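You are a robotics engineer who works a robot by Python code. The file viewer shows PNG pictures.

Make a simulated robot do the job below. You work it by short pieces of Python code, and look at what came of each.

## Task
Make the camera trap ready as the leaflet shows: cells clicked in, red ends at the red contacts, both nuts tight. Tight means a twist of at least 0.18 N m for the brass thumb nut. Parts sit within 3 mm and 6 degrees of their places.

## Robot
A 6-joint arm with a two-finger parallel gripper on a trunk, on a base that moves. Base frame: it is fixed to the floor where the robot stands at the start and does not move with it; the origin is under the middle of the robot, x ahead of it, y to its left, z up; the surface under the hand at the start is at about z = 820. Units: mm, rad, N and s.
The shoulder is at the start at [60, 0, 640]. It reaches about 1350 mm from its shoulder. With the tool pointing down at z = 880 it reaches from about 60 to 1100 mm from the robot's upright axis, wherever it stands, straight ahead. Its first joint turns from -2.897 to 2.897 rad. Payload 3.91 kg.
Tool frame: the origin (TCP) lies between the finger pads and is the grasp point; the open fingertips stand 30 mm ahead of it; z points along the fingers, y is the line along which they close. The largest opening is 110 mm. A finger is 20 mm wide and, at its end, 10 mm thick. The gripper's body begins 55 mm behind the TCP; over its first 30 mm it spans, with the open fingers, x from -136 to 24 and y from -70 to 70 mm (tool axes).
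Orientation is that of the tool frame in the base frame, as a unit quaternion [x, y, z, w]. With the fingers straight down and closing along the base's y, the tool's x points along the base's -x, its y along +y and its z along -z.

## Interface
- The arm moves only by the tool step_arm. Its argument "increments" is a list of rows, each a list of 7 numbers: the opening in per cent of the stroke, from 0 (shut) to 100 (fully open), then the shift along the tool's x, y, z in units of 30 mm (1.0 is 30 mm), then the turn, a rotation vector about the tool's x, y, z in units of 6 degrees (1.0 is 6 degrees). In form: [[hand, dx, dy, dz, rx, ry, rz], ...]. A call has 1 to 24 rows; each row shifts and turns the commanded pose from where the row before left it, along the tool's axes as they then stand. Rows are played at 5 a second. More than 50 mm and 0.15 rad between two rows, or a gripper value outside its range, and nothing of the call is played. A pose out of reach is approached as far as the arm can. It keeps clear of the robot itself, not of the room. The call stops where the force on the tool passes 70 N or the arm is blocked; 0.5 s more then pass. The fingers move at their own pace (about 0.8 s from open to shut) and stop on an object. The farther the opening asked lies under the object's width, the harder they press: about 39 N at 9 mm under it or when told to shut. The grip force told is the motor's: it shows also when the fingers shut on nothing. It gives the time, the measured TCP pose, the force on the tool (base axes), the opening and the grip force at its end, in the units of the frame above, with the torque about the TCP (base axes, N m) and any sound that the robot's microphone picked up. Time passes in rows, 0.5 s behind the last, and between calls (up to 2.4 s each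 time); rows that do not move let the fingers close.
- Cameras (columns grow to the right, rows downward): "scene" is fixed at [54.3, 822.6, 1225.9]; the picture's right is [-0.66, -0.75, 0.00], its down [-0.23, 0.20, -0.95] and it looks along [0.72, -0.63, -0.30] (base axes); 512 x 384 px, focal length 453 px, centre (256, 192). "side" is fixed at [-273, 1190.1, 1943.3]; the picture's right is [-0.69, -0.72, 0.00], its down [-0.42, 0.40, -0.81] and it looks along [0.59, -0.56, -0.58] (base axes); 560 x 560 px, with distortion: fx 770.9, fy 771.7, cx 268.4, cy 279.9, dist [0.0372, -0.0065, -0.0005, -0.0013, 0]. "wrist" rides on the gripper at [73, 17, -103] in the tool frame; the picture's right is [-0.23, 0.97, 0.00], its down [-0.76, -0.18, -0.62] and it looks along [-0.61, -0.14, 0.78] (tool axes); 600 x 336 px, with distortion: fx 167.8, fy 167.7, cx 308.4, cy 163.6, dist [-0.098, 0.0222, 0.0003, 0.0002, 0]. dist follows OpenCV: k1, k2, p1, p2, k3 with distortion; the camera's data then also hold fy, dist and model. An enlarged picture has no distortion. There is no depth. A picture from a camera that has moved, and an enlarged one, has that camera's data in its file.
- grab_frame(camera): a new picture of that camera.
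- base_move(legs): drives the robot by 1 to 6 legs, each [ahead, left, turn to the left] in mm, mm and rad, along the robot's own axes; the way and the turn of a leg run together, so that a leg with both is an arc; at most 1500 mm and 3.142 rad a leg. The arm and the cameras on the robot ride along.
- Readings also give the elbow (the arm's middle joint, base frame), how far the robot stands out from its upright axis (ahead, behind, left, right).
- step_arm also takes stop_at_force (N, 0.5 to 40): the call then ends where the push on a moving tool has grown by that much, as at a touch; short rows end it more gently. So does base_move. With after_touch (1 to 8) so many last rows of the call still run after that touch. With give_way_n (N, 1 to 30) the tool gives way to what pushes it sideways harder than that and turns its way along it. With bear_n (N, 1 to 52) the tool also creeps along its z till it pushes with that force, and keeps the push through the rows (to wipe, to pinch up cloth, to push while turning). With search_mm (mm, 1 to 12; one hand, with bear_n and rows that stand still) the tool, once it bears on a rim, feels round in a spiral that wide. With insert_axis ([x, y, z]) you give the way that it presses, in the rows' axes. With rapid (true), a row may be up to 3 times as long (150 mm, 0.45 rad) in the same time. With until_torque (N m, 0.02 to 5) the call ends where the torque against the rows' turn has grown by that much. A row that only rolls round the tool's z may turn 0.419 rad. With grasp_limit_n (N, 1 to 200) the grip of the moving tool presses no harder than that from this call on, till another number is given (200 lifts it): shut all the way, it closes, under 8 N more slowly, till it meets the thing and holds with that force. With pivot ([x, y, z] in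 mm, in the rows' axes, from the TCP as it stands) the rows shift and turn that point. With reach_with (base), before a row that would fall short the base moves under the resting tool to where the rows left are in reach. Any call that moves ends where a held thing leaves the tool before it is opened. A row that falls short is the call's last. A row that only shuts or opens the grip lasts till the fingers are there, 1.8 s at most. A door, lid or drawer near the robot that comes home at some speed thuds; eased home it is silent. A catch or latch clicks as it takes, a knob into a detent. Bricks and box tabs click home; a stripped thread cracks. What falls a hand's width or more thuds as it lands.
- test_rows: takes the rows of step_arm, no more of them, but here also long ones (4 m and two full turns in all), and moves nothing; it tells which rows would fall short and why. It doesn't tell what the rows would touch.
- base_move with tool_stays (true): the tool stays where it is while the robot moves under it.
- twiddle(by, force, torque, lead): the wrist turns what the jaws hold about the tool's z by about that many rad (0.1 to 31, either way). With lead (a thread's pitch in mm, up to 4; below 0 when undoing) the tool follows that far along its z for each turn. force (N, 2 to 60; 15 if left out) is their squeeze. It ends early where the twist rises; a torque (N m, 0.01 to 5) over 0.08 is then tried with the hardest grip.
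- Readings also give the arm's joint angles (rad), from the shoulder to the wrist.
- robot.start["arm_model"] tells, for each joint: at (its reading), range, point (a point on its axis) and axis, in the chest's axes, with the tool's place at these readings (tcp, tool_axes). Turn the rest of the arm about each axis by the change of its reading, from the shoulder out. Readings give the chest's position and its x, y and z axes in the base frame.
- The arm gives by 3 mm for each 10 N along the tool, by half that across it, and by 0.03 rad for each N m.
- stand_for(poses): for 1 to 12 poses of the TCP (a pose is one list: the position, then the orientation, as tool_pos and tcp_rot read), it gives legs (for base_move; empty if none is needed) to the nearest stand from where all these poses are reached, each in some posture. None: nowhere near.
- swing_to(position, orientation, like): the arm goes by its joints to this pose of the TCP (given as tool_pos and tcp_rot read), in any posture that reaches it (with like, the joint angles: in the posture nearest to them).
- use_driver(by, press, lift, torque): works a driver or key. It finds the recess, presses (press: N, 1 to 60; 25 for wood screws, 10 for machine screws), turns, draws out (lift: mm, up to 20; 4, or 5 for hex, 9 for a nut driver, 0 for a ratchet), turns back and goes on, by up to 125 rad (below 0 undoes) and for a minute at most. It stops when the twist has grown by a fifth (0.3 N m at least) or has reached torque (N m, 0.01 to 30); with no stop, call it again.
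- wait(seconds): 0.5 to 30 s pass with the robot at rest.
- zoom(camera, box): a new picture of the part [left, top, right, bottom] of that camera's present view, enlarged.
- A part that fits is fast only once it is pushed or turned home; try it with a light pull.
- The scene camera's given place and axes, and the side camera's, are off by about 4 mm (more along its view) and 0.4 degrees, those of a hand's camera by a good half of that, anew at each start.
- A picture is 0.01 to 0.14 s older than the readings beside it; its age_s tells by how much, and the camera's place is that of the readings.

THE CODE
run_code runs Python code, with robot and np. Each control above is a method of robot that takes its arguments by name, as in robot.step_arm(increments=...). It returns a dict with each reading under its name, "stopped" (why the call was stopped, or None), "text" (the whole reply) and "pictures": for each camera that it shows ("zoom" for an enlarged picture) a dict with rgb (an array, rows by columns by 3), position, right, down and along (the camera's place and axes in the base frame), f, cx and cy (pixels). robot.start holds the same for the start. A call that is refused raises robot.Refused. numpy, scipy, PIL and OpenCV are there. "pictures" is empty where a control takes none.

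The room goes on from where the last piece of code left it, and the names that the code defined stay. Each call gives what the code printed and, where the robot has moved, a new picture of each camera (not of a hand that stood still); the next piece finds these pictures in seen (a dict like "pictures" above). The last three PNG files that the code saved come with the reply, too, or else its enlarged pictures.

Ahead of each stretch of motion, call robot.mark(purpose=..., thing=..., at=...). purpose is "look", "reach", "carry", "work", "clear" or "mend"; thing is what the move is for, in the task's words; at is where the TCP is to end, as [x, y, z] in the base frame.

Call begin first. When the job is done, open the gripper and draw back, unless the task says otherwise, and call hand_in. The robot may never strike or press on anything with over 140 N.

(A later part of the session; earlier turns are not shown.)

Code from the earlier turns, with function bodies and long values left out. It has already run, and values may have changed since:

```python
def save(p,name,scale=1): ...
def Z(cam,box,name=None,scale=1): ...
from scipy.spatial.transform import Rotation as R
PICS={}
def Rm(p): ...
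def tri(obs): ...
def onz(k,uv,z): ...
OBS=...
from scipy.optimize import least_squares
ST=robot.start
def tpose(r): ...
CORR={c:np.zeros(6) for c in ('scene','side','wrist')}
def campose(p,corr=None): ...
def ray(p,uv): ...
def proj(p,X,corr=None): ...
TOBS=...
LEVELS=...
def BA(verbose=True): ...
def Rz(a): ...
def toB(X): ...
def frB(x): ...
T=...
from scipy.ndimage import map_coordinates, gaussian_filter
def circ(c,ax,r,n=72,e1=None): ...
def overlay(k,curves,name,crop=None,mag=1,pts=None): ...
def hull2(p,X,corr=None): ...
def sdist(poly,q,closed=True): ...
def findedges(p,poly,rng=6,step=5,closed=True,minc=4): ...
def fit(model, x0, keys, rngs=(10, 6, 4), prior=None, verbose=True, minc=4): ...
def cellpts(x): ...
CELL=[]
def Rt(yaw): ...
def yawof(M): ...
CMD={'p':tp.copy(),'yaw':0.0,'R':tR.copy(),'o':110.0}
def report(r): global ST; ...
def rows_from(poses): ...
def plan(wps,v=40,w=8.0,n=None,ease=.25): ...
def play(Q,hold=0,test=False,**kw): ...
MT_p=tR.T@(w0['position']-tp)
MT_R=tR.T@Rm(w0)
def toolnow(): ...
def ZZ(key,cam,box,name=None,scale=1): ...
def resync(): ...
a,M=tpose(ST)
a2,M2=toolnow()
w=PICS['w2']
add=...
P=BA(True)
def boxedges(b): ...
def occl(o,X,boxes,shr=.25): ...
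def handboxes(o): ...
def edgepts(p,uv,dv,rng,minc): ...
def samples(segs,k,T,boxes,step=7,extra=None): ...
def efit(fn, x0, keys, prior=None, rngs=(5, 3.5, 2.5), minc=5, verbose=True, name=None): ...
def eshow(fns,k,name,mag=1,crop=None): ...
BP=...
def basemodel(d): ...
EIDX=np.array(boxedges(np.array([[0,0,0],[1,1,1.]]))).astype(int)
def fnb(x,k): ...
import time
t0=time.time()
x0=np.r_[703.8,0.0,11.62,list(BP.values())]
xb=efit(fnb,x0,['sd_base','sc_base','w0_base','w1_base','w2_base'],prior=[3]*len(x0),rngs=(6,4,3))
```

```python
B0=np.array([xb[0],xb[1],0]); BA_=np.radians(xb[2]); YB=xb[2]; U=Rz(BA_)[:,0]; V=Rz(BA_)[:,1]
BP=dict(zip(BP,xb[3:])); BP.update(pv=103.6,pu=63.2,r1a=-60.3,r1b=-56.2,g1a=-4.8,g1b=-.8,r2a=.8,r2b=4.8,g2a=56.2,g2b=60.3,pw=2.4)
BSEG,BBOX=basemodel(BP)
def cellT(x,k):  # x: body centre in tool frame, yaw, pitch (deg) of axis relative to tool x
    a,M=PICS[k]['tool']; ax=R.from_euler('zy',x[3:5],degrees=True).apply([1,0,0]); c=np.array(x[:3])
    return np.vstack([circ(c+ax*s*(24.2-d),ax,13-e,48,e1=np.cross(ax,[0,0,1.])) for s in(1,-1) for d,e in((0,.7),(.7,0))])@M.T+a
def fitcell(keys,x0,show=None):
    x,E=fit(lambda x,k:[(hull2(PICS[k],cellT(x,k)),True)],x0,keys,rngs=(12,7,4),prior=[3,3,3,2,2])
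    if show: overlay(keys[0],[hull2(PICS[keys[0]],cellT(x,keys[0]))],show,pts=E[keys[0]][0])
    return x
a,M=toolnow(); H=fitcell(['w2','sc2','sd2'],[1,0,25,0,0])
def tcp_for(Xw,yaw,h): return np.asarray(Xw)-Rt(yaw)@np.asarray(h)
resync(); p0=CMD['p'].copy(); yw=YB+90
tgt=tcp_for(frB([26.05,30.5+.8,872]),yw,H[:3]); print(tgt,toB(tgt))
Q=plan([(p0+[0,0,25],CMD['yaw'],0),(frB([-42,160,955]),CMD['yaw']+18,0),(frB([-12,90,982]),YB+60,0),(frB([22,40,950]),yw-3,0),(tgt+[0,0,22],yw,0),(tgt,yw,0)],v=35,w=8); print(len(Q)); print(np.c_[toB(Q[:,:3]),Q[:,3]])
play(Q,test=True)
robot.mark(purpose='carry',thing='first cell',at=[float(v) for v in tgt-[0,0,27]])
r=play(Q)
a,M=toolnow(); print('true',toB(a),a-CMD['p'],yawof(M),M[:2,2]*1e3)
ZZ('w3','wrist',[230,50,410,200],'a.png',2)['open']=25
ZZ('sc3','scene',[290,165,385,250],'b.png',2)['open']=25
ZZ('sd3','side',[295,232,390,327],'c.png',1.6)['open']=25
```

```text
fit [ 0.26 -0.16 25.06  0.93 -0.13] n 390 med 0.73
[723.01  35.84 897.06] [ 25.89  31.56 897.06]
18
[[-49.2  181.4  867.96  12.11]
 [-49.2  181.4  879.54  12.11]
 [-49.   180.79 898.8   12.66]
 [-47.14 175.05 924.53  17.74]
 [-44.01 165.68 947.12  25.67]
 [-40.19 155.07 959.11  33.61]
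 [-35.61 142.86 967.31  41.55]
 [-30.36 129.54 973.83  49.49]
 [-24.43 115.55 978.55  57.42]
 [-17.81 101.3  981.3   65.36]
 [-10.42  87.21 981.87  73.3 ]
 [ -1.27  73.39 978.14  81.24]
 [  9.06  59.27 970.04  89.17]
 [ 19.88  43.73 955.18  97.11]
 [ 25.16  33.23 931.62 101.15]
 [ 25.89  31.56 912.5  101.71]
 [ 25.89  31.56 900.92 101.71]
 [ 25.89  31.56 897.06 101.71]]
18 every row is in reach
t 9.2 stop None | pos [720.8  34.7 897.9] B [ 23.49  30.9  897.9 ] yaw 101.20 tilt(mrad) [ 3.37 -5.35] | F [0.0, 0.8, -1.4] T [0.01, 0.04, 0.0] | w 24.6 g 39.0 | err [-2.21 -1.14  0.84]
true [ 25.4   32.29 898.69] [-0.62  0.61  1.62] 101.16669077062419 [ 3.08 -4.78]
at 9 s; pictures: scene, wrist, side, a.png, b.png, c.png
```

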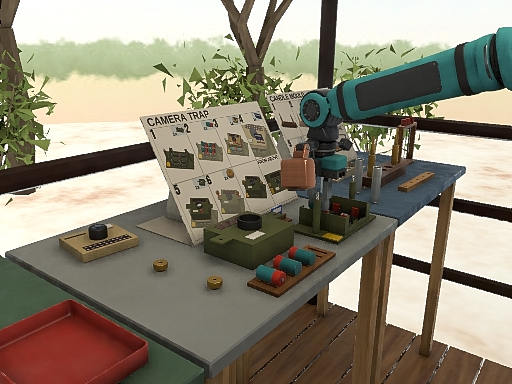

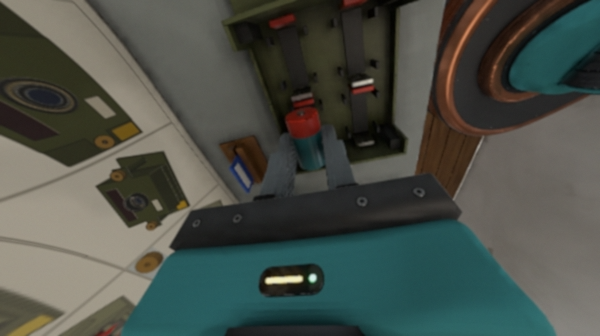

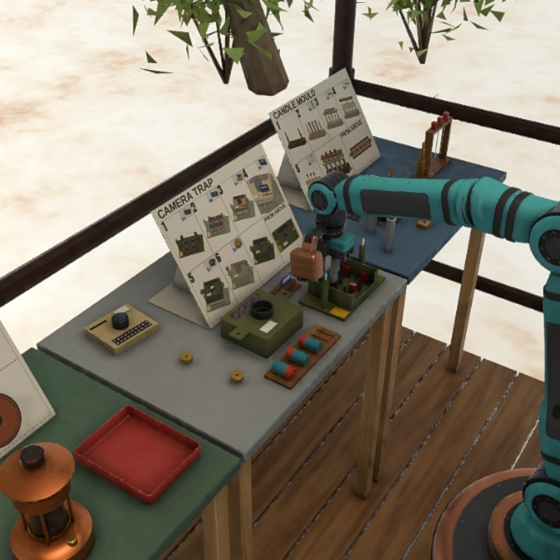

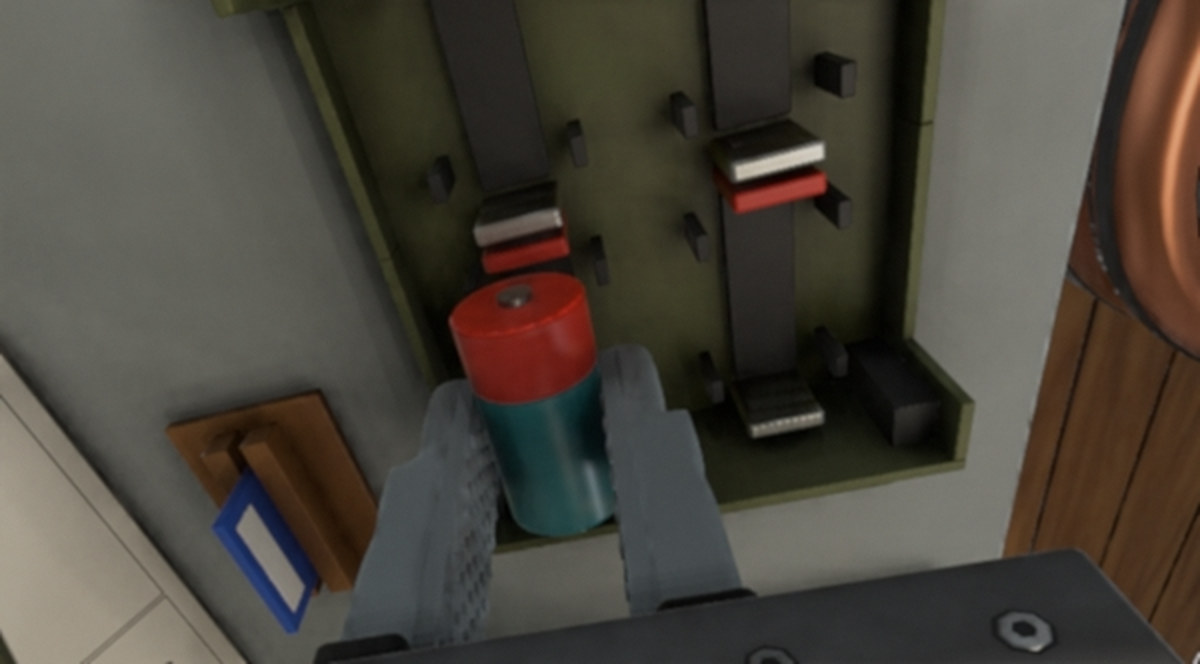

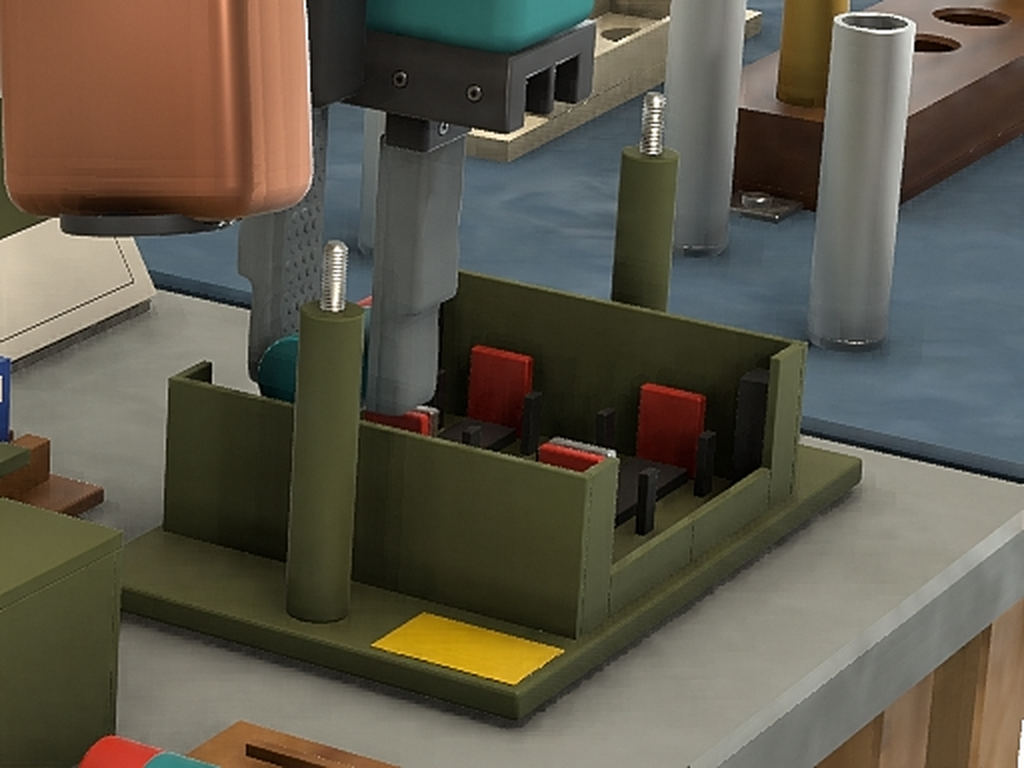

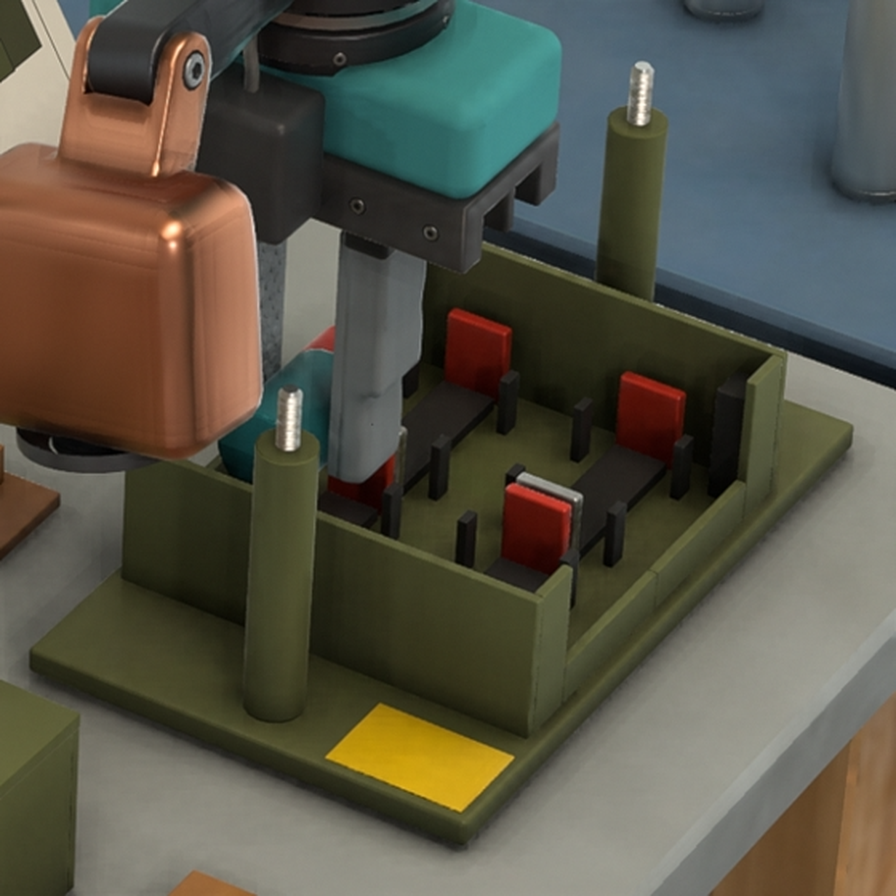

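```python
a,M=toolnow()
for o in ([('sc3',(228,222)),('sd3',(178,457))],[('sc3',(303,208)),('sd3',(255,425))],[('sc3',(135,229)),('sd3',(92,452))]):
    X,e=tri(o); print(M.T@(X-a),toB(X),e)
def fnp(x,k): return BSEG,(B0+x[:3],R.from_rotvec(x[3:]*1e-3).as_matrix()@Rz(BA_)),BBOX
def basefit(keys,show=None,prior=(2,2,1,1,1,4)):
    c=np.array([0,0,850.])
    def f(x,k):
        Mx=R.from_rotvec(x[3:]*1e-3).as_matrix()@Rz(BA_); return BSEG,(B0+c+x[:3]-Mx@c,Mx),BBOX
    x=efit(f,np.zeros(6),keys,prior=np.array(prior)*.3,rngs=(9,6,4,3))
    if show: eshow([f(x,0)],keys[0],show)
    print('base shift (B axes)',x[:3]@Rz(BA_),x[3:]); return f(x,0)[1]
ZZ('w3b','wrist',[215,0,420,175],None,2)['open']=25
for k in('w3','w3b','sc3','sd3'): PICS[k]['held']=[np.array([(-26,-14,11),(27,14,39.)])]
Tb=basefit(['w3b','w3'],'a.png')
basefit(['sc3','sd3'])
H1=fitcell(['w3'],H,'b.png'); H2=fitcell(['w3','sc3','sd3'],H)
print('cell in B',(a+M@H1[:3]-Tb[0])@Tb[1],(a+M@H[:3]-Tb[0])@Tb[1])
```

```text
[-125.39   36.01  -50.98] [ -9.53 158.28 948.93] [0.1, 0.1]
[-103.58   43.4   -50.5 ] [-17.13 136.54 948.55] [0.28, 0.28]
[-129.71   14.29  -46.07] [ 12.23 162.37 944.04] [0.37, 0.37]
efit n 1395 med 1.04
base shift (B axes) [-1.13  0.59 -1.27] [14.59 15.35 -2.82]
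efit n 2220 med 0.51
base shift (B axes) [-0.28  0.61  0.15] [2.02 0.31 0.72]
fit [ 0.94 -0.11 23.84  0.88  0.84] n 144 med 0.5
fit [ 0.61 -0.31 24.57  1.31  1.21] n 261 med 1.32
cell in B [ 26.27  31.16 875.9 ] [ 26.35  31.8  874.66]
at 9 s; pictures: a.png, b.png
```

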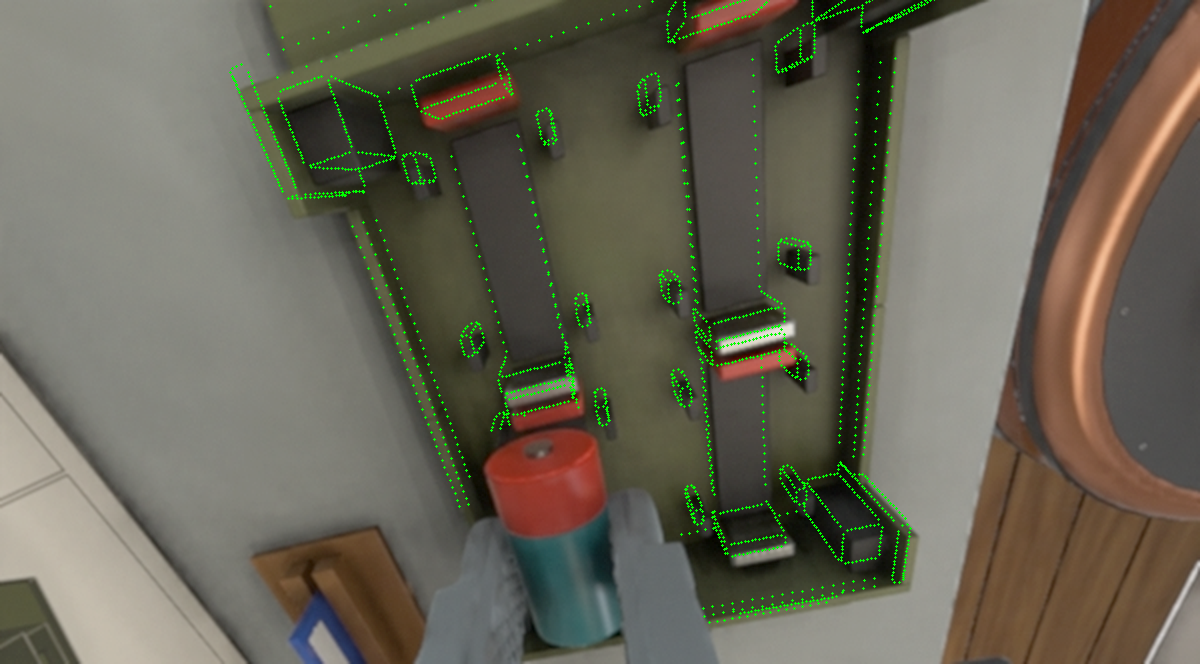

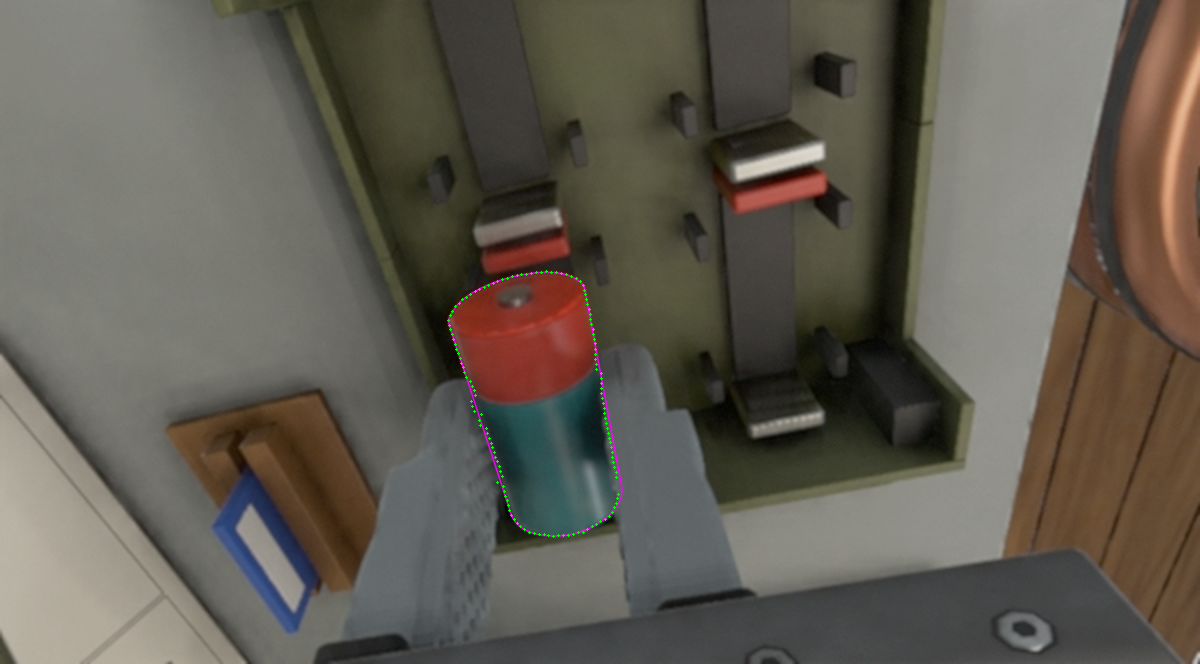

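```python
for k in('RBred','RFred','MBred','MBgrey','MFred','MFgrey'): OBS[k]=list(T[k])
OBS['MBgrey'].append(('w3',(519,226))); OBS['MBred'].append(('w3',(526,255))); OBS['MFgrey'].append(('w3',(777,160))); OBS['MFred'].append(('w3',(782,191)))
OBS['RBred'].append(('w3b',(471,110))); OBS['RFred'].append(('w3b',(740,22)))
OBS['w_fl'].append(('w3',(964,467))); OBS['w_br'].append(('w3b',(246,100)))
OBS['card_r'].append(('w3',(216,526))); OBS['card_l'].append(('w3',(293,629)))
LEVELS.append(['RBred','RFred','MBred','MBgrey','MFred','MFgrey'])
TOBS['t2']=[('sc3',(400,78)),('sd3',(358,206))]; TOBS['t1']=[('sc3',(474,93)),('sd3',(431,233))]; TOBS['s1'].append(('w3',(1025,631)))
def BA(verbose=True):
    keys=list(OBS); X0=np.array([tri(OBS[k])[0] for k in keys]); idx={k:i for i,k in enumerate(keys)}
    x0=np.r_[CORR['scene'],CORR['side'],CORR['wrist'],[22,46,25,-62,0,0,0,0,0],X0.ravel()]
    def unpack(x): return {'scene':x[:6],'side':x[6:12],'wrist':x[12:18]},x[18:27],x[27:].reshape(-1,3)
    byp={}
    for k in keys:
        for pk,uv in OBS[k]: byp.setdefault(pk,[]).append((idx[k],uv))
    def res(x,det=False):
        c,s,X=unpack(x); r=[]
        for cam,sg in(('scene',1),('side',1),('wrist',.6)): r+=list(c[cam]/(np.array([3,3,5,5,5,5])*sg))
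        r+=list(s[4:9]/np.array([2,2,3,3,3]))
        for pk,l in byp.items(): r+=list((proj(PICS[pk],X[[i for i,_ in l]],c)-np.array([uv for _,uv in l])).ravel()/1.5)
        S={'s1':(s[0],s[1],s[3]),'s2':(s[0],s[2],s[3]),'s3':(s[0],-s[2],s[3]),'s4':(s[0],-s[1],s[3]),'t1':(-s[0],s[1],s[3]),'t2':(-s[0],s[2],s[3])}
        Ms=R.from_rotvec(s[6:9]*1e-3).as_matrix()
        for k,o in TOBS.items():
            for pk,uv in o:
                a,B=PICS[pk]['tool']; e=proj(PICS[pk],a+B@(Ms@np.array(S[k])+[s[4],s[5],0]),c)[0]-uv; r+=list(e/1.5)
                if det: print(k,pk,e,end=' | ')
        for L in LEVELS:
            z=np.array([X[idx[k],2] for k in L]); r+=list((z-z.mean())/0.2)
        return np.array(r)
    sol=least_squares(res,x0,loss='soft_l1'); c,s,X=unpack(sol.x)
    for k in c: CORR[k]=c[k].copy()
    P={k:X[idx[k]] for k in keys}
    print('cost',sol.cost,len(sol.fun),c,s)
    if verbose:
        res(sol.x,True); print()
        for k in keys: print(k,P[k],[round(float(np.linalg.norm(proj(PICS[pk],P[k])[0]-uv)),1) for pk,uv in OBS[k]])
    return P
P=BA()
```

```text
cost 94.77964248113148 480 {'scene': array([-2.31,  1.65,  1.06,  3.15,  2.23, -9.78]), 'side': array([-0.75,  1.45, -4.72,  2.52,  1.97,  0.26]), 'wrist': array([ 0.09, -1.07, -4.23, -5.22,  1.06, -0.9 ])} [ 24.31  46.16  25.32 -64.47  -0.21   0.61   1.38   4.23  -1.41]
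s1 sc_hand0 [-0.   -0.33] | s1 sd_hand0 [-0.78 -0.2 ] | s1 w0_all [0.15 0.04] | s1 sc_hand1 [0.48 1.81] | s1 sd_hand1 [0.29 1.43] | s1 w1_left [-0.7   0.04] | s1 sc2 [0.45 0.7 ] | s1 sd2 [0.5  0.12] | s1 w2_left [0.42 0.56] | s1 w2 [1.1  0.07] | s1 w3 [-0.62 -0.36] | s2 sc_hand0 [ 0.04 -0.39] | s2 sd_hand0 [-1.11  0.12] | s2 w0_all [0.34 0.31] | s2 sc_hand1 [0.07 0.62] | s2 sd_hand1 [0.35 1.13] | s2 w1_left [-0.22 -0.16] | s2 sc2 [-1.1   1.28] | s2 sd2 [ 0.07 -0.98] | s2 w2_left [-0.28  0.1 ] | s3 sc_hand0 [-0.4  -0.44] | s3 sd_hand0 [-0.35  0.17] | s3 w0_all [ 0.04 -0.21] | s3 sc_hand1 [0.42 1.98] | s3 sd_hand1 [0.2  0.43] | s3 w1_base [-0.03  0.23] | s3 sc2 [-0.2  -1.32] | s3 sd2 [ 0.01 -0.82] | s3 w2_base [-0.3  -0.15] | s4 sc_hand0 [0.27 0.81] | s4 w0_all [0.85 0.11] | s4 sc_hand1 [0.18 0.58] | s4 w1_base [ 0.19 -0.36] | s4 w2_base [-0.49  0.18] | t2 sc3 [-0.49 -1.26] | t2 sd3 [-1.5  -0.88] | t1 sc3 [ 0.32 -2.  ] | t1 sd3 [-0.94 -0.57] | 
y_fl [620.42  86.92 831.65] [2.6, 2.0, 1.3, 1.7, 1.1, 2.0]
y_fr [625.86  60.33 831.53] [1.9, 1.1, 1.0, 1.1, 0.5]
y_br [664.08  68.28 831.61] [2.9, 1.3, 1.3, 1.1, 2.3, 0.6]
y_bl [658.59  94.45 831.65] [1.4, 0.5, 0.3, 0.5, 1.4, 0.1]
p_fr [ 659.62 -113.96  830.48] [0.3, 0.7, 3.1, 1.5, 0.6]
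p_bl [741.68 114.35 830.34] [3.1, 1.7]
stL [682.64  87.41 928.05] [0.8, 0.9, 5.5]
stR [718.84 -87.01 928.08] [1.0, 0.3, 2.9]
w_bl [746.38  76.47 874.02] [0.7, 2.8, 2.1]
w_fl [628.78  52.64 874.19] [3.4, 1.2, 3.9, 4.6, 2.8, 2.5]
w_br [772.14 -51.81 874.11] [1.1, 3.6, 0.4, 0.4]
w_fr [655.59 -75.86 874.14] [1.8, 0.7, 1.2, 0.8, 1.9]
tr_fl [544.71 338.94 827.73] [1.5, 1.5, 1.2, 0.7, 1.0]
tr_bl [610.42 353.14 827.85] [0.5, 0.5]
tr_fr [586.75 134.59 827.92] [1.3, 2.9, 3.1, 2.3, 0.6]
nub4 [558.9  315.13 841.33] [0.5, 1.1, 1.3, 1.6, 1.6]
nub1 [590.39 162.45 841.47] [0.6, 0.3, 1.9, 0.1]
cl_fl [666.92 290.9  875.6 ] [0.8, 1.1, 1.0]
cl_fr [674.61 251.7  875.49] [0.4, 0.7, 0.7]
cl_br [693.79 255.37 875.61] [0.7, 0.3, 1.5]
cl_bl [686.59 294.64 875.59] [1.0, 1.1, 0.9]
c_fl [648.94 306.82 874.37] [1.0, 0.4, 1.0, 1.6, 0.6]
c_flb [649.16 306.27 821.16] [0.5, 1.4, 1.6, 1.2, 1.1, 0.4]
c_bl [776.43 330.84 874.38] [2.0, 1.0, 1.1]
c_br [802.81 190.37 874.43] [1.0, 0.9]
c_fr [674.96 167.56 874.42] [0.3, 0.3]
c_hL [709.46 336.61 874.47] [0.9, 0.3, 1.0]
c_hR [742.96 160.74 874.43] [0.5, 0.5]
nutA [644.55 399.56 836.34] [0.2, 0.5, 0.7, 1.3, 0.4]
nutB [766.25 438.47 836.41] [0.6, 0.4, 0.5, 0.3, 0.9]
b_1 [886.36 540.42 841.59] [0.5, 1.6, 0.8]
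b_2 [895.11 417.01 841.56] [0.8, 0.3, 1.0]
b_3 [1006.28  425.09  841.65] [1.0, 2.8]
b_4 [997.7  548.59 841.68] [0.8, 2.6, 1.7]
b_1b [886.96 540.49 821.44] [0.3, 2.2, 7.2]
b_lens [945.08 483.71 866.5 ] [1.2, 1.2, 1.9]
card_l [801.5  114.98 861.93] [0.5, 0.5, 1.0, 0.3]
card_r [809.72  73.34 861.9 ] [0.8, 1.7, 0.2, 5.3]
RBred [737.45 -50.59 855.  ] [0.8, 0.7, 3.6, 1.0]
RFred [687.45 -60.82 854.97] [3.0, 3.6, 4.5, 3.1]
MBred [725.75   7.97 854.89] [0.8, 1.5, 1.8, 0.5]
MBgrey [726.95   2.29 854.85] [1.0, 0.7, 0.4, 1.4]
MFred [675.17  -2.8  854.86] [1.4, 1.9, 1.7, 6.0]
MFgrey [676.08  -8.29 854.82] [1.8, 1.0, 1.0, 2.1]
at 9 s; pictures: none, as the robot has not moved
```

```python
Ms=R.from_rotvec(np.array([1.38,4.23,-1.41])*1e-3).as_matrix(); ds=np.array([-.21,.61,0])
for k in PICS:
    a,M=PICS[k]['tool']; PICS[k]['tool']=(a+M@ds,M@Ms)
MT_p=Ms.T@(MT_p-ds); MT_R=Ms.T@MT_R
a,M=toolnow(); print(a,yawof(M),M[:2,2]*1e3)
a0,M0=PICS['sc_hand0']['tool']
for o in ([('sc_hand0',(389,662)),('sd_hand0',(324,852))],[('sc_hand0',(452,667)),('sd_hand0',(382,879))],[('sc_hand0',(631,615)),('sd_hand0',(614,688))],[('sc_hand0',(682,623)),('sd_hand0',(668,712))]):
    X,e=tri(o); print('tip',M0.T@(X-a0),e)
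def fnb(x,k):
    d=dict(BP); d.update(zip(FREE,x[4:])); segs,bx=basemodel(d); return segs,(np.array([x[0],x[1],x[3]]),Rz(np.radians(x[2]))),bx
FREE=[k for k in BP if k not in('wz',)]
x0=np.r_[700.9,-0.15,11.7,2.9,[BP[k] for k in FREE]]
xb=efit(fnb,x0,['sd_base','sc_base','w0_base','w1_base','w2_base','w3','w3b'],prior=[2,2,1,2]+[.5]*len(FREE),rngs=(6,4,3))
print(xb[:4],{k:round(float(v),2) for k,v in zip(FREE,xb[4:])})
eshow([fnb(xb,0)],'w3b','a.png',1.6,(200,0,950,664))
```

```text
[721.75  36.54 898.68] 101.24680696225035 [ 5.25 -8.66]
tip [-9.88 62.52 30.55] [0.26, 0.26]
tip [11.   63.74 28.87] [0.72, 0.72]
tip [ -7.54 -54.85  28.84] [0.26, 0.26]
tip [  9.52 -55.76  29.27] [0.13, 0.13]
efit n 8899 med 0.77
[700.81   0.04  11.75   3.05] {'pu': 63.31, 'pv': 104.94, 'pz': 828.14, 'wu': 59.89, 'wv': 66.13, 'wt': 2.64, 'ret': 48.3, 'lz': 839.95, 'lu': 47.21, 'lv': 52.53, 'lez': 861.8, 'row': 26.11, 'cw': 8.75, 'cz': 851.72, 'r1a': -60.15, 'r1b': -56.61, 'g1a': -4.95, 'g1b': -1.24, 'r2a': 1.08, 'r2b': 4.9, 'g2a': 56.17, 'g2b': 60.59, 'bw': 7.69, 'bz': 831.57, 'pd': 14.95, 'pt': 1.31, 'pw': 2.87, 'ph': 845.29, 'pv1': -48.69, 'pv2': -12.5, 'pv3': 12.58, 'pv4': 48.93, 'yu0': -61.15, 'yu1': -21.8, 'yv0': 73.88, 'yv1': 101.22, 'yz': 828.31}
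at 9 s; pictures: a.png
```

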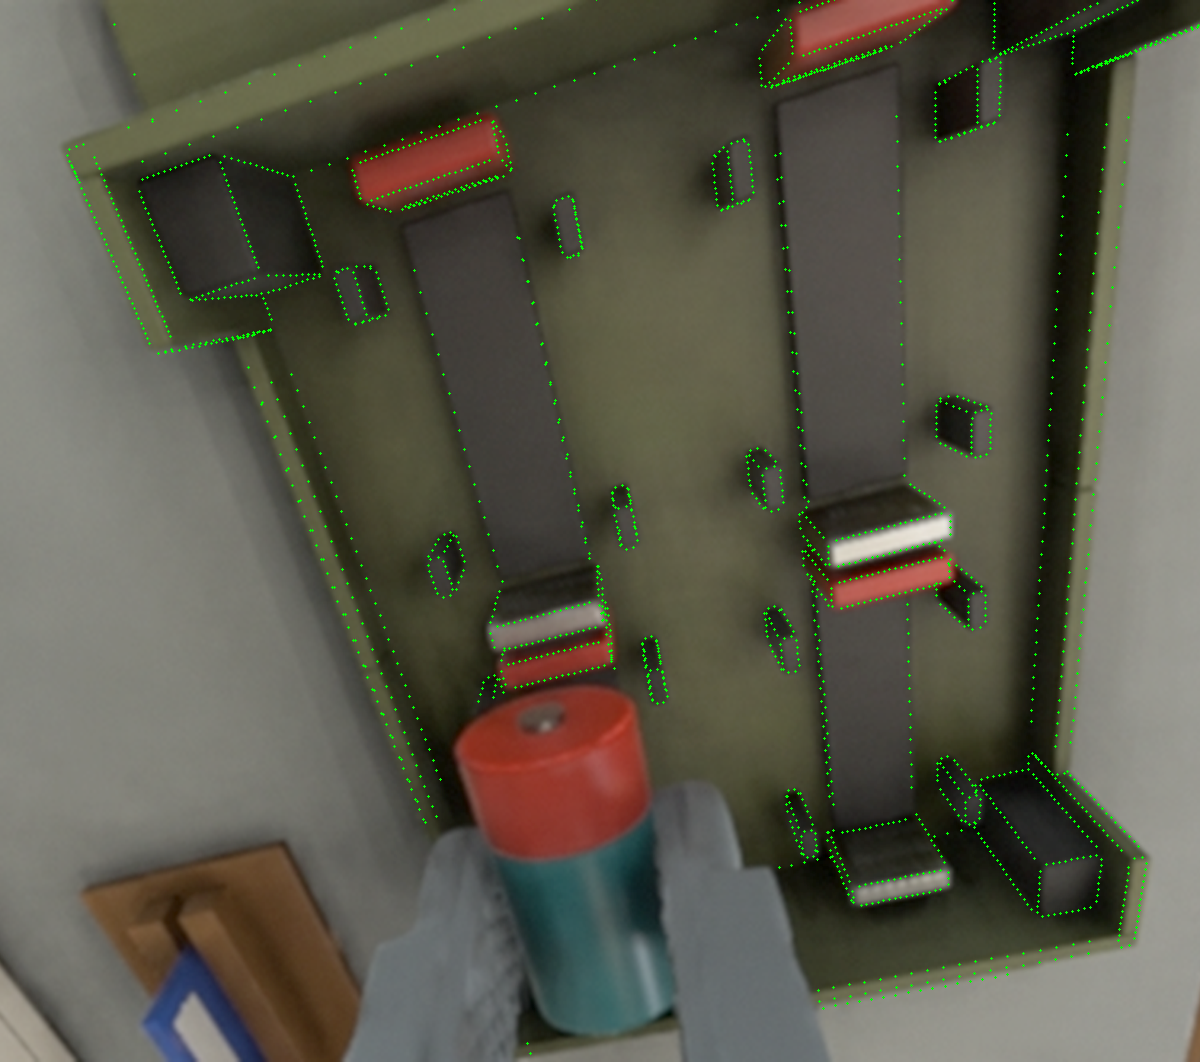

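```python
B0=np.array([xb[0],xb[1],xb[3]]); BA_=np.radians(xb[2]); YB=xb[2]; U=Rz(BA_)[:,0]; V=Rz(BA_)[:,1]
BP.update(zip(FREE,xb[4:])); BP.update(pv=103.6); BSEG,BBOX=basemodel(BP)
Tb=basefit(['w3b','w3']); basefit(['sc3','sd3'])
H=fitcell(['w2','sc2','sd2'],[1,0,22,0,0]); H1=fitcell(['w3'],H); H2=fitcell(['w3','sc3','sd3'],H,'b.png')
for h in (H,H1,H2): print('cell in B',(a+M@h[:3]-Tb[0])@Tb[1],toB(a+M@h[:3]))
for i in range(4):
    CELL[i],E=fit(lambda x,k:[(hull2(PICS[k],cellpts(x)),True)],CELL[i]*0+np.r_[P['nub1']+(P['nub4']-P['nub1'])*i/3+U*(25.7 if i in(0,3) else 24.2),11.7,48.4,26],['sd_cells','sc_cells','w0_cells','w1_cells' if i<3 else 'w1_left']+(['w2_left'] if i else []),rngs=(6,4))
    print(toB(CELL[i][:3]))
```

```text
efit n 2115 med 0.73
base shift (B axes) [-0.15 -0.21  0.88] [ 0.07 -4.84 -1.4 ]
efit n 2258 med 0.53
base shift (B axes) [-0.14  0.41  0.  ] [1.37 1.17 0.59]
fit [ 3.3  -0.16 22.42  1.03 -0.36] n 391 med 0.89
fit [ 3.92 -0.11 21.37  0.92  0.56] n 143 med 0.49
fit [ 3.06 -0.26 23.99  1.26 -1.47] n 252 med 1.7
cell in B [ 28.36  28.18 872.26] [ 28.14  27.96 873.25]
cell in B [ 28.3   27.57 873.31] [ 28.08  27.35 874.3 ]
cell in B [ 28.45  28.4  870.69] [ 28.25  28.18 871.67]
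fit [615.28 167.85 841.87  11.68  48.09  26.04] n 510 med 0.57
[-49.57 181.71 838.82]
fit [603.08 218.4  841.82  11.69  48.41  26.03] n 648 med 0.51
[-51.21 233.69 838.77]
fit [592.61 269.31 841.59  11.7   48.24  26.15] n 702 med 0.49
[-51.09 285.67 838.54]
fit [583.91 320.38 841.38  11.76  48.33  25.76] n 691 med 0.75
[-49.22 337.43 838.33]
at 9 s; pictures: b.png
```

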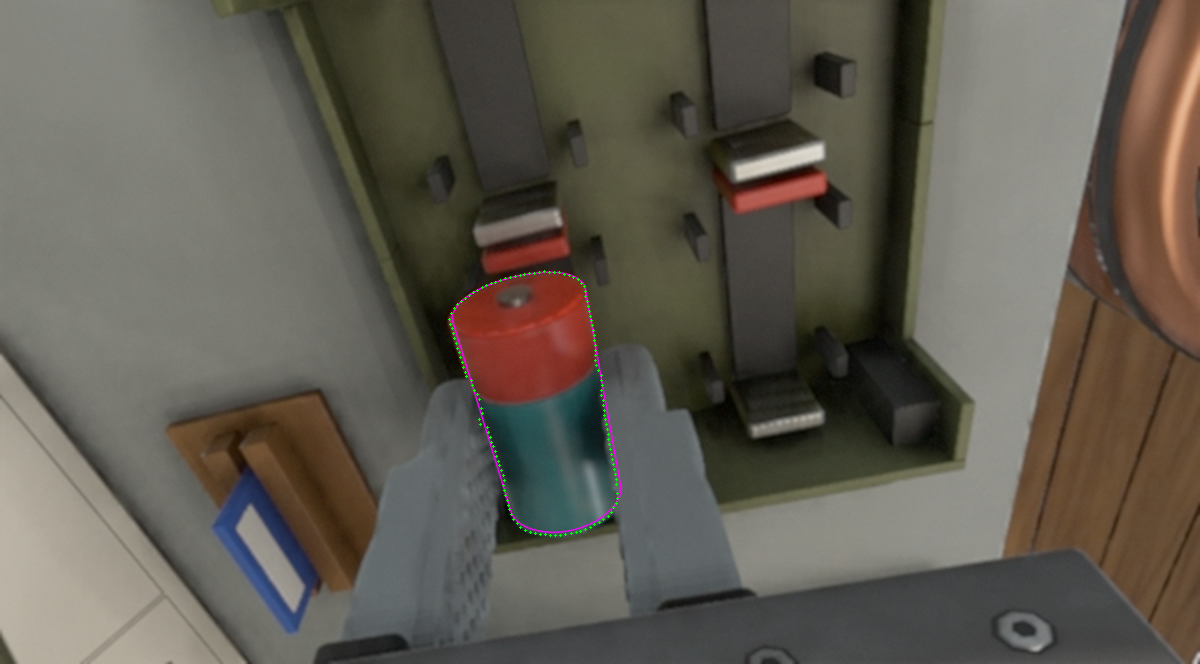

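```python
def cellB(h):
    a,M=toolnow(); X=toB(a+M@h[:3]); print('cell B',X,'tool yaw %.2f'%yawof(M),'tilt',M[:2,2]*1e3); return X
Hc=np.array([3.4,-.15,22.3]); yw=YB+90+0.7
resync(); goal=np.array([26.1,31.4])
Q=plan([(tcp_for(frB([*goal,867]),yw,Hc),yw,0)],n=2); r=play(Q)
X=cellB(Hc)
if np.abs(X[:2]-goal).max()<1.6:
    resync()
    Q=plan([(tcp_for(frB([*goal,862]),yw,Hc),yw,0),(tcp_for(frB([*goal,843.5]),yw,Hc),yw,0)],n=7,ease=0); r=play(Q,stop_at_force=6)
    X=cellB(Hc)
ZZ('w4','wrist',[230,50,410,200],'a.png',2)['open']=25
```

```text
t 10.0 stop None | pos [717.7  39.6 891. ] B [ 24.6   35.29 887.95] yaw 102.66 tilt(mrad) [-0.94  8.43] | F [0.3, -0.5, -1.0] T [-0.01, 0.0, 0.0] | w 24.6 g 38.6 | err [-1.39  0.22 -1.35]
cell B [ 25.63  32.19 866.42] tool yaw 102.85 tilt [-0.56  3.4 ]
t 11.8 stop stopped in row 6: the force on the tool changed by as much as was asked; the commanded pose now lies on the row's line, as far along as the tool got | pos [717.3  39.3 876.2] B [ 24.14  35.08 873.15] yaw 102.18 tilt(mrad) [-2.16  6.88] | F [1.6, -1.0, -2.7] T [-0.04, -0.04, -0.02] | w 24.6 g 38.9 | err [-1.79 -0.08  7.35]
    stopped in row 6: the force on the tool changed by as much as was asked; the commanded pose now lies on the row's line, as far along as the tool got
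cell B [ 25.99  31.13 852.31] tool yaw 102.37 tilt [-0.    0.51]
at 12 s; pictures: scene, wrist, side, a.png
```

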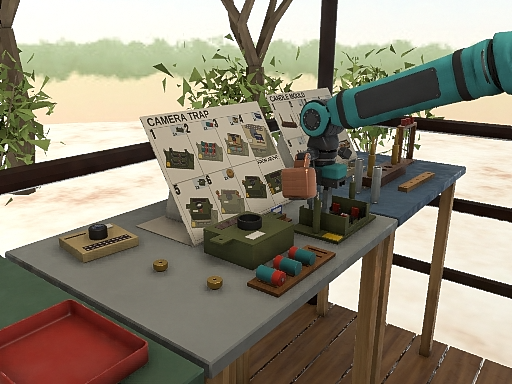

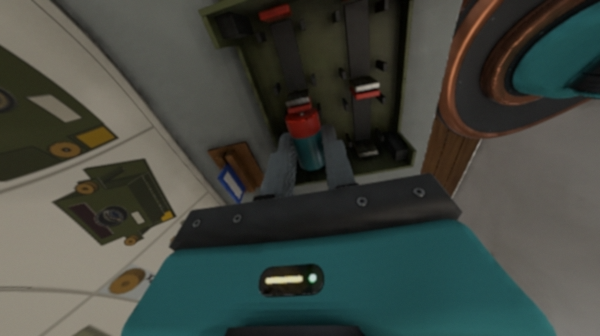

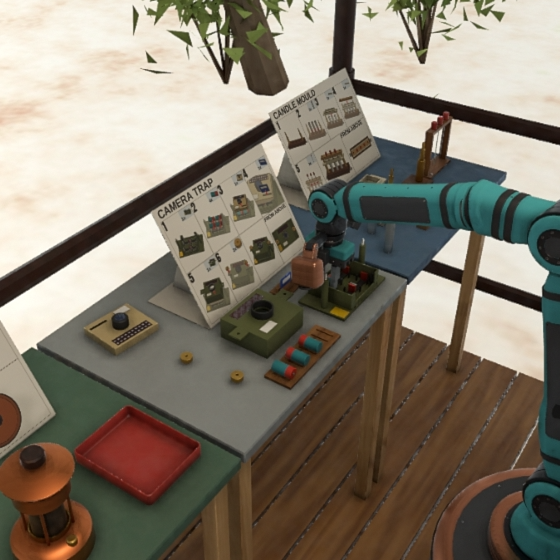

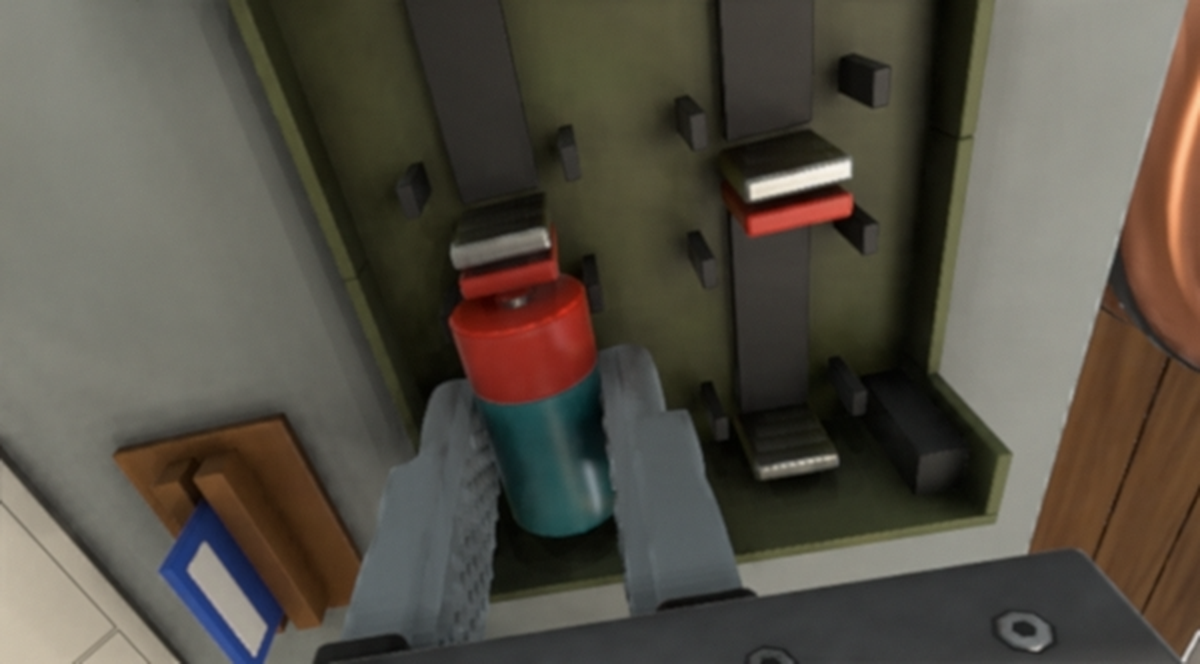

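```python
PICS['w4']['held']=[np.array([(-24,-14,8),(30,14,37.)])]
ZZ('w4z','wrist',[270,80,340,135],'a.png',2)
Tb=basefit(['w4'],'b.png'); H1=fitcell(['w4'],H); a,M=toolnow(); print((a+M@Hc-Tb[0])@Tb[1])
ZZ('sd4','side',[295,232,390,327],'c.png',1.6)['open']=25; basefit(['sd4'])
```

```text
efit n 895 med 0.57
base shift (B axes) [ 0.11 -0.04  0.29] [ 0.02 -3.24 -0.59]
fit [ 3.66 -0.67 21.43  2.86  0.92] n 146 med 1.15
[ 25.87  31.18 851.96]
efit n 1085 med 0.51
base shift (B axes) [ 0.19 -0.15 -0.51] [0.07 2.15 0.32]
at 12 s; pictures: a.png, b.png, c.png
```

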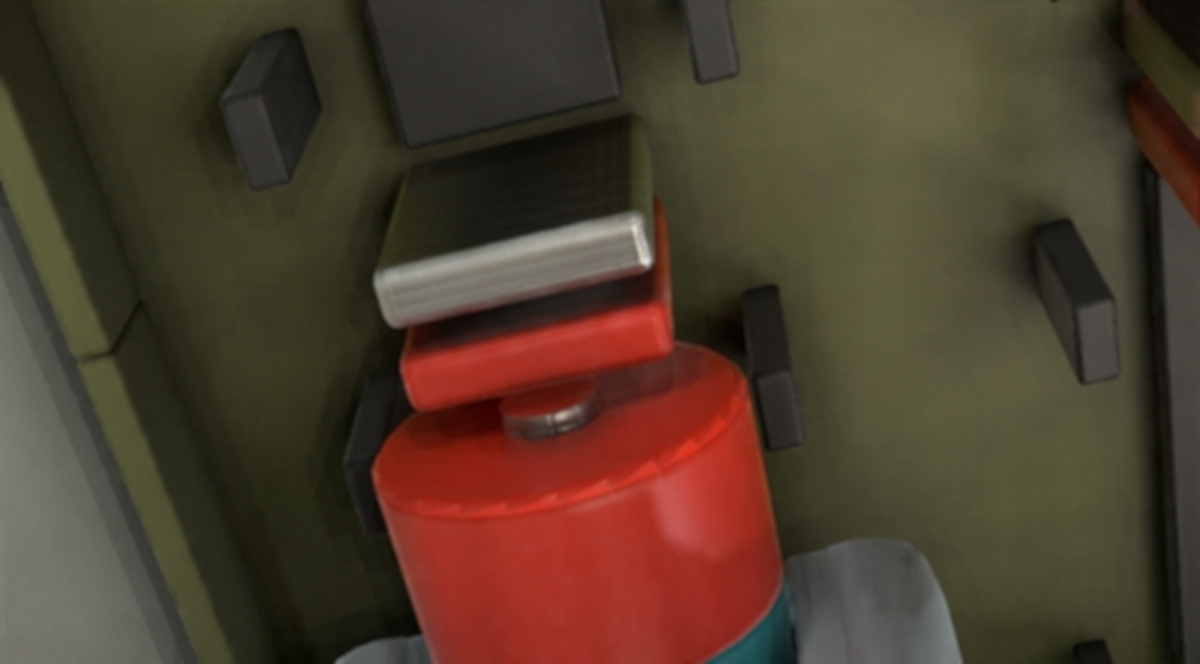

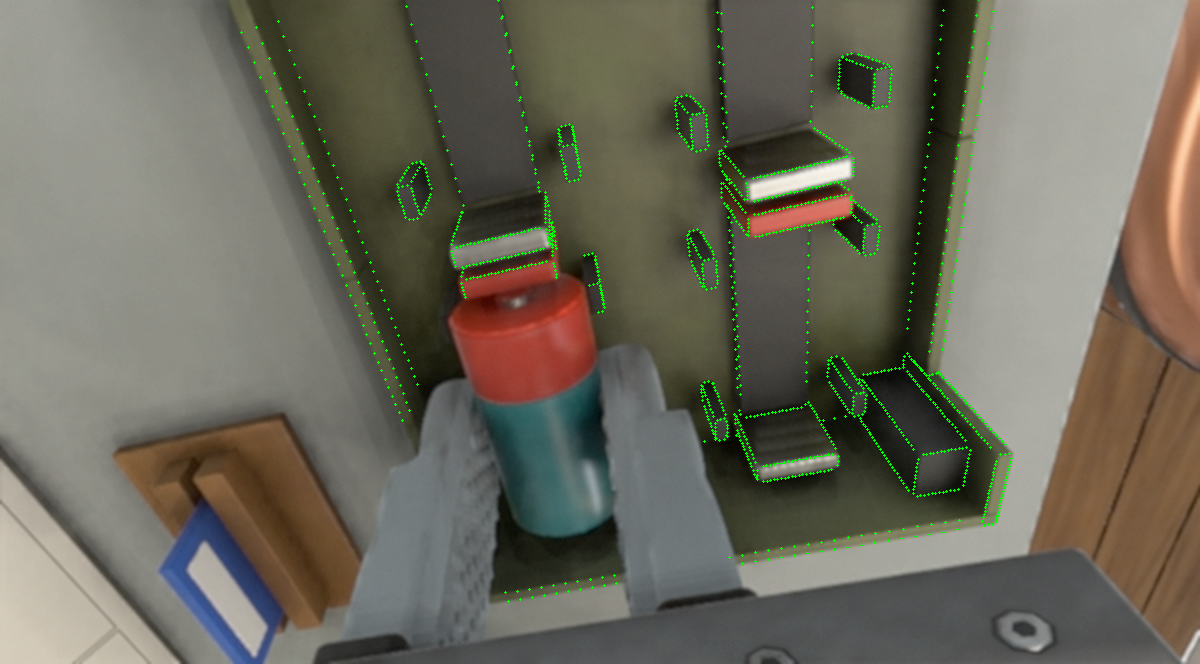

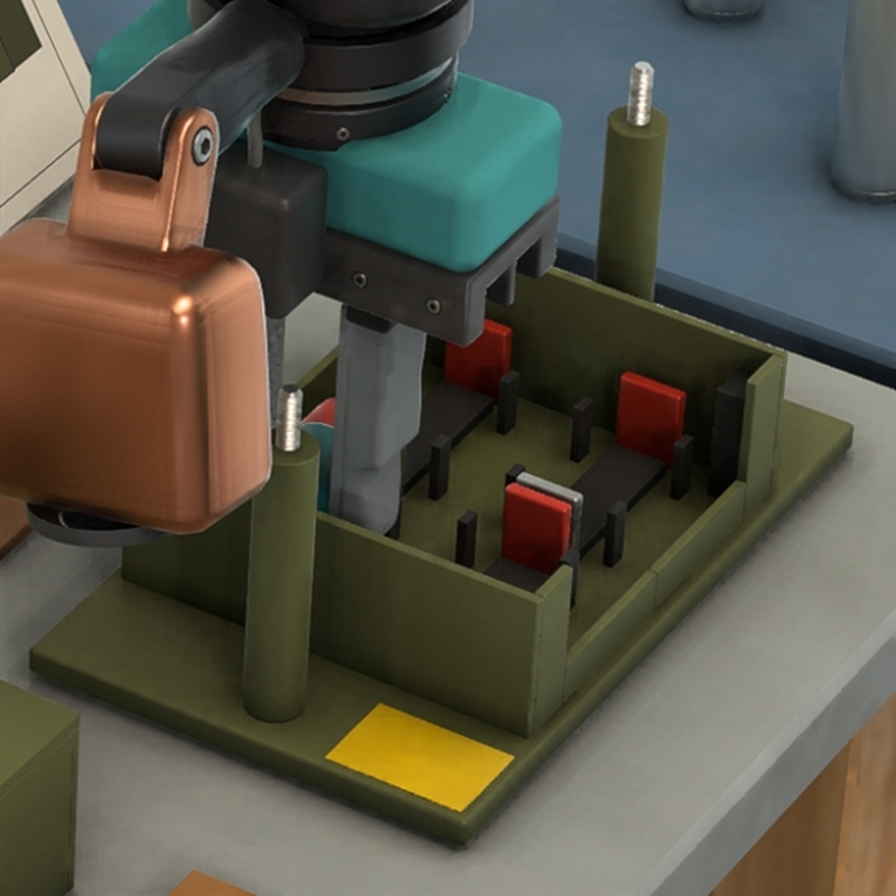

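```python
def push(dz,n,o=None,dxy=(0,0),**kw):
    o=CMD['o'] if o is None else o
    r=robot.step_arm(increments=[[o/1.1,dxy[0]/30/n,dxy[1]/30/n,dz/30/n,0,0,0]]*n,**kw); CMD['o']=o; resync(); report(r); return r
a,M=toolnow()
robot.mark(purpose='work',thing='first cell',at=[float(v) for v in a-[0,0,7.5]])
r=push(13,8,stop_at_force=22); X=cellB(Hc)
ZZ('w4z','wrist',[260,75,360,175],'a.png',2)
```

```text
t 13.7 stop None | pos [718.5  38.5 870.3] B [ 25.15  34.05 867.25] yaw 102.34 tilt(mrad) [1.25 1.56] | F [-1.4, -1.8, 10.2] T [-0.18, -0.01, 0.0] | w 24.6 g 39.0 | err [ 0.15 -0.65  0.94]
    heard: snap
cell B [ 25.39  31.29 844.02] tool yaw 102.36 tilt [ 2.92 -0.79]
at 14 s; pictures: scene, wrist, side, a.png
```

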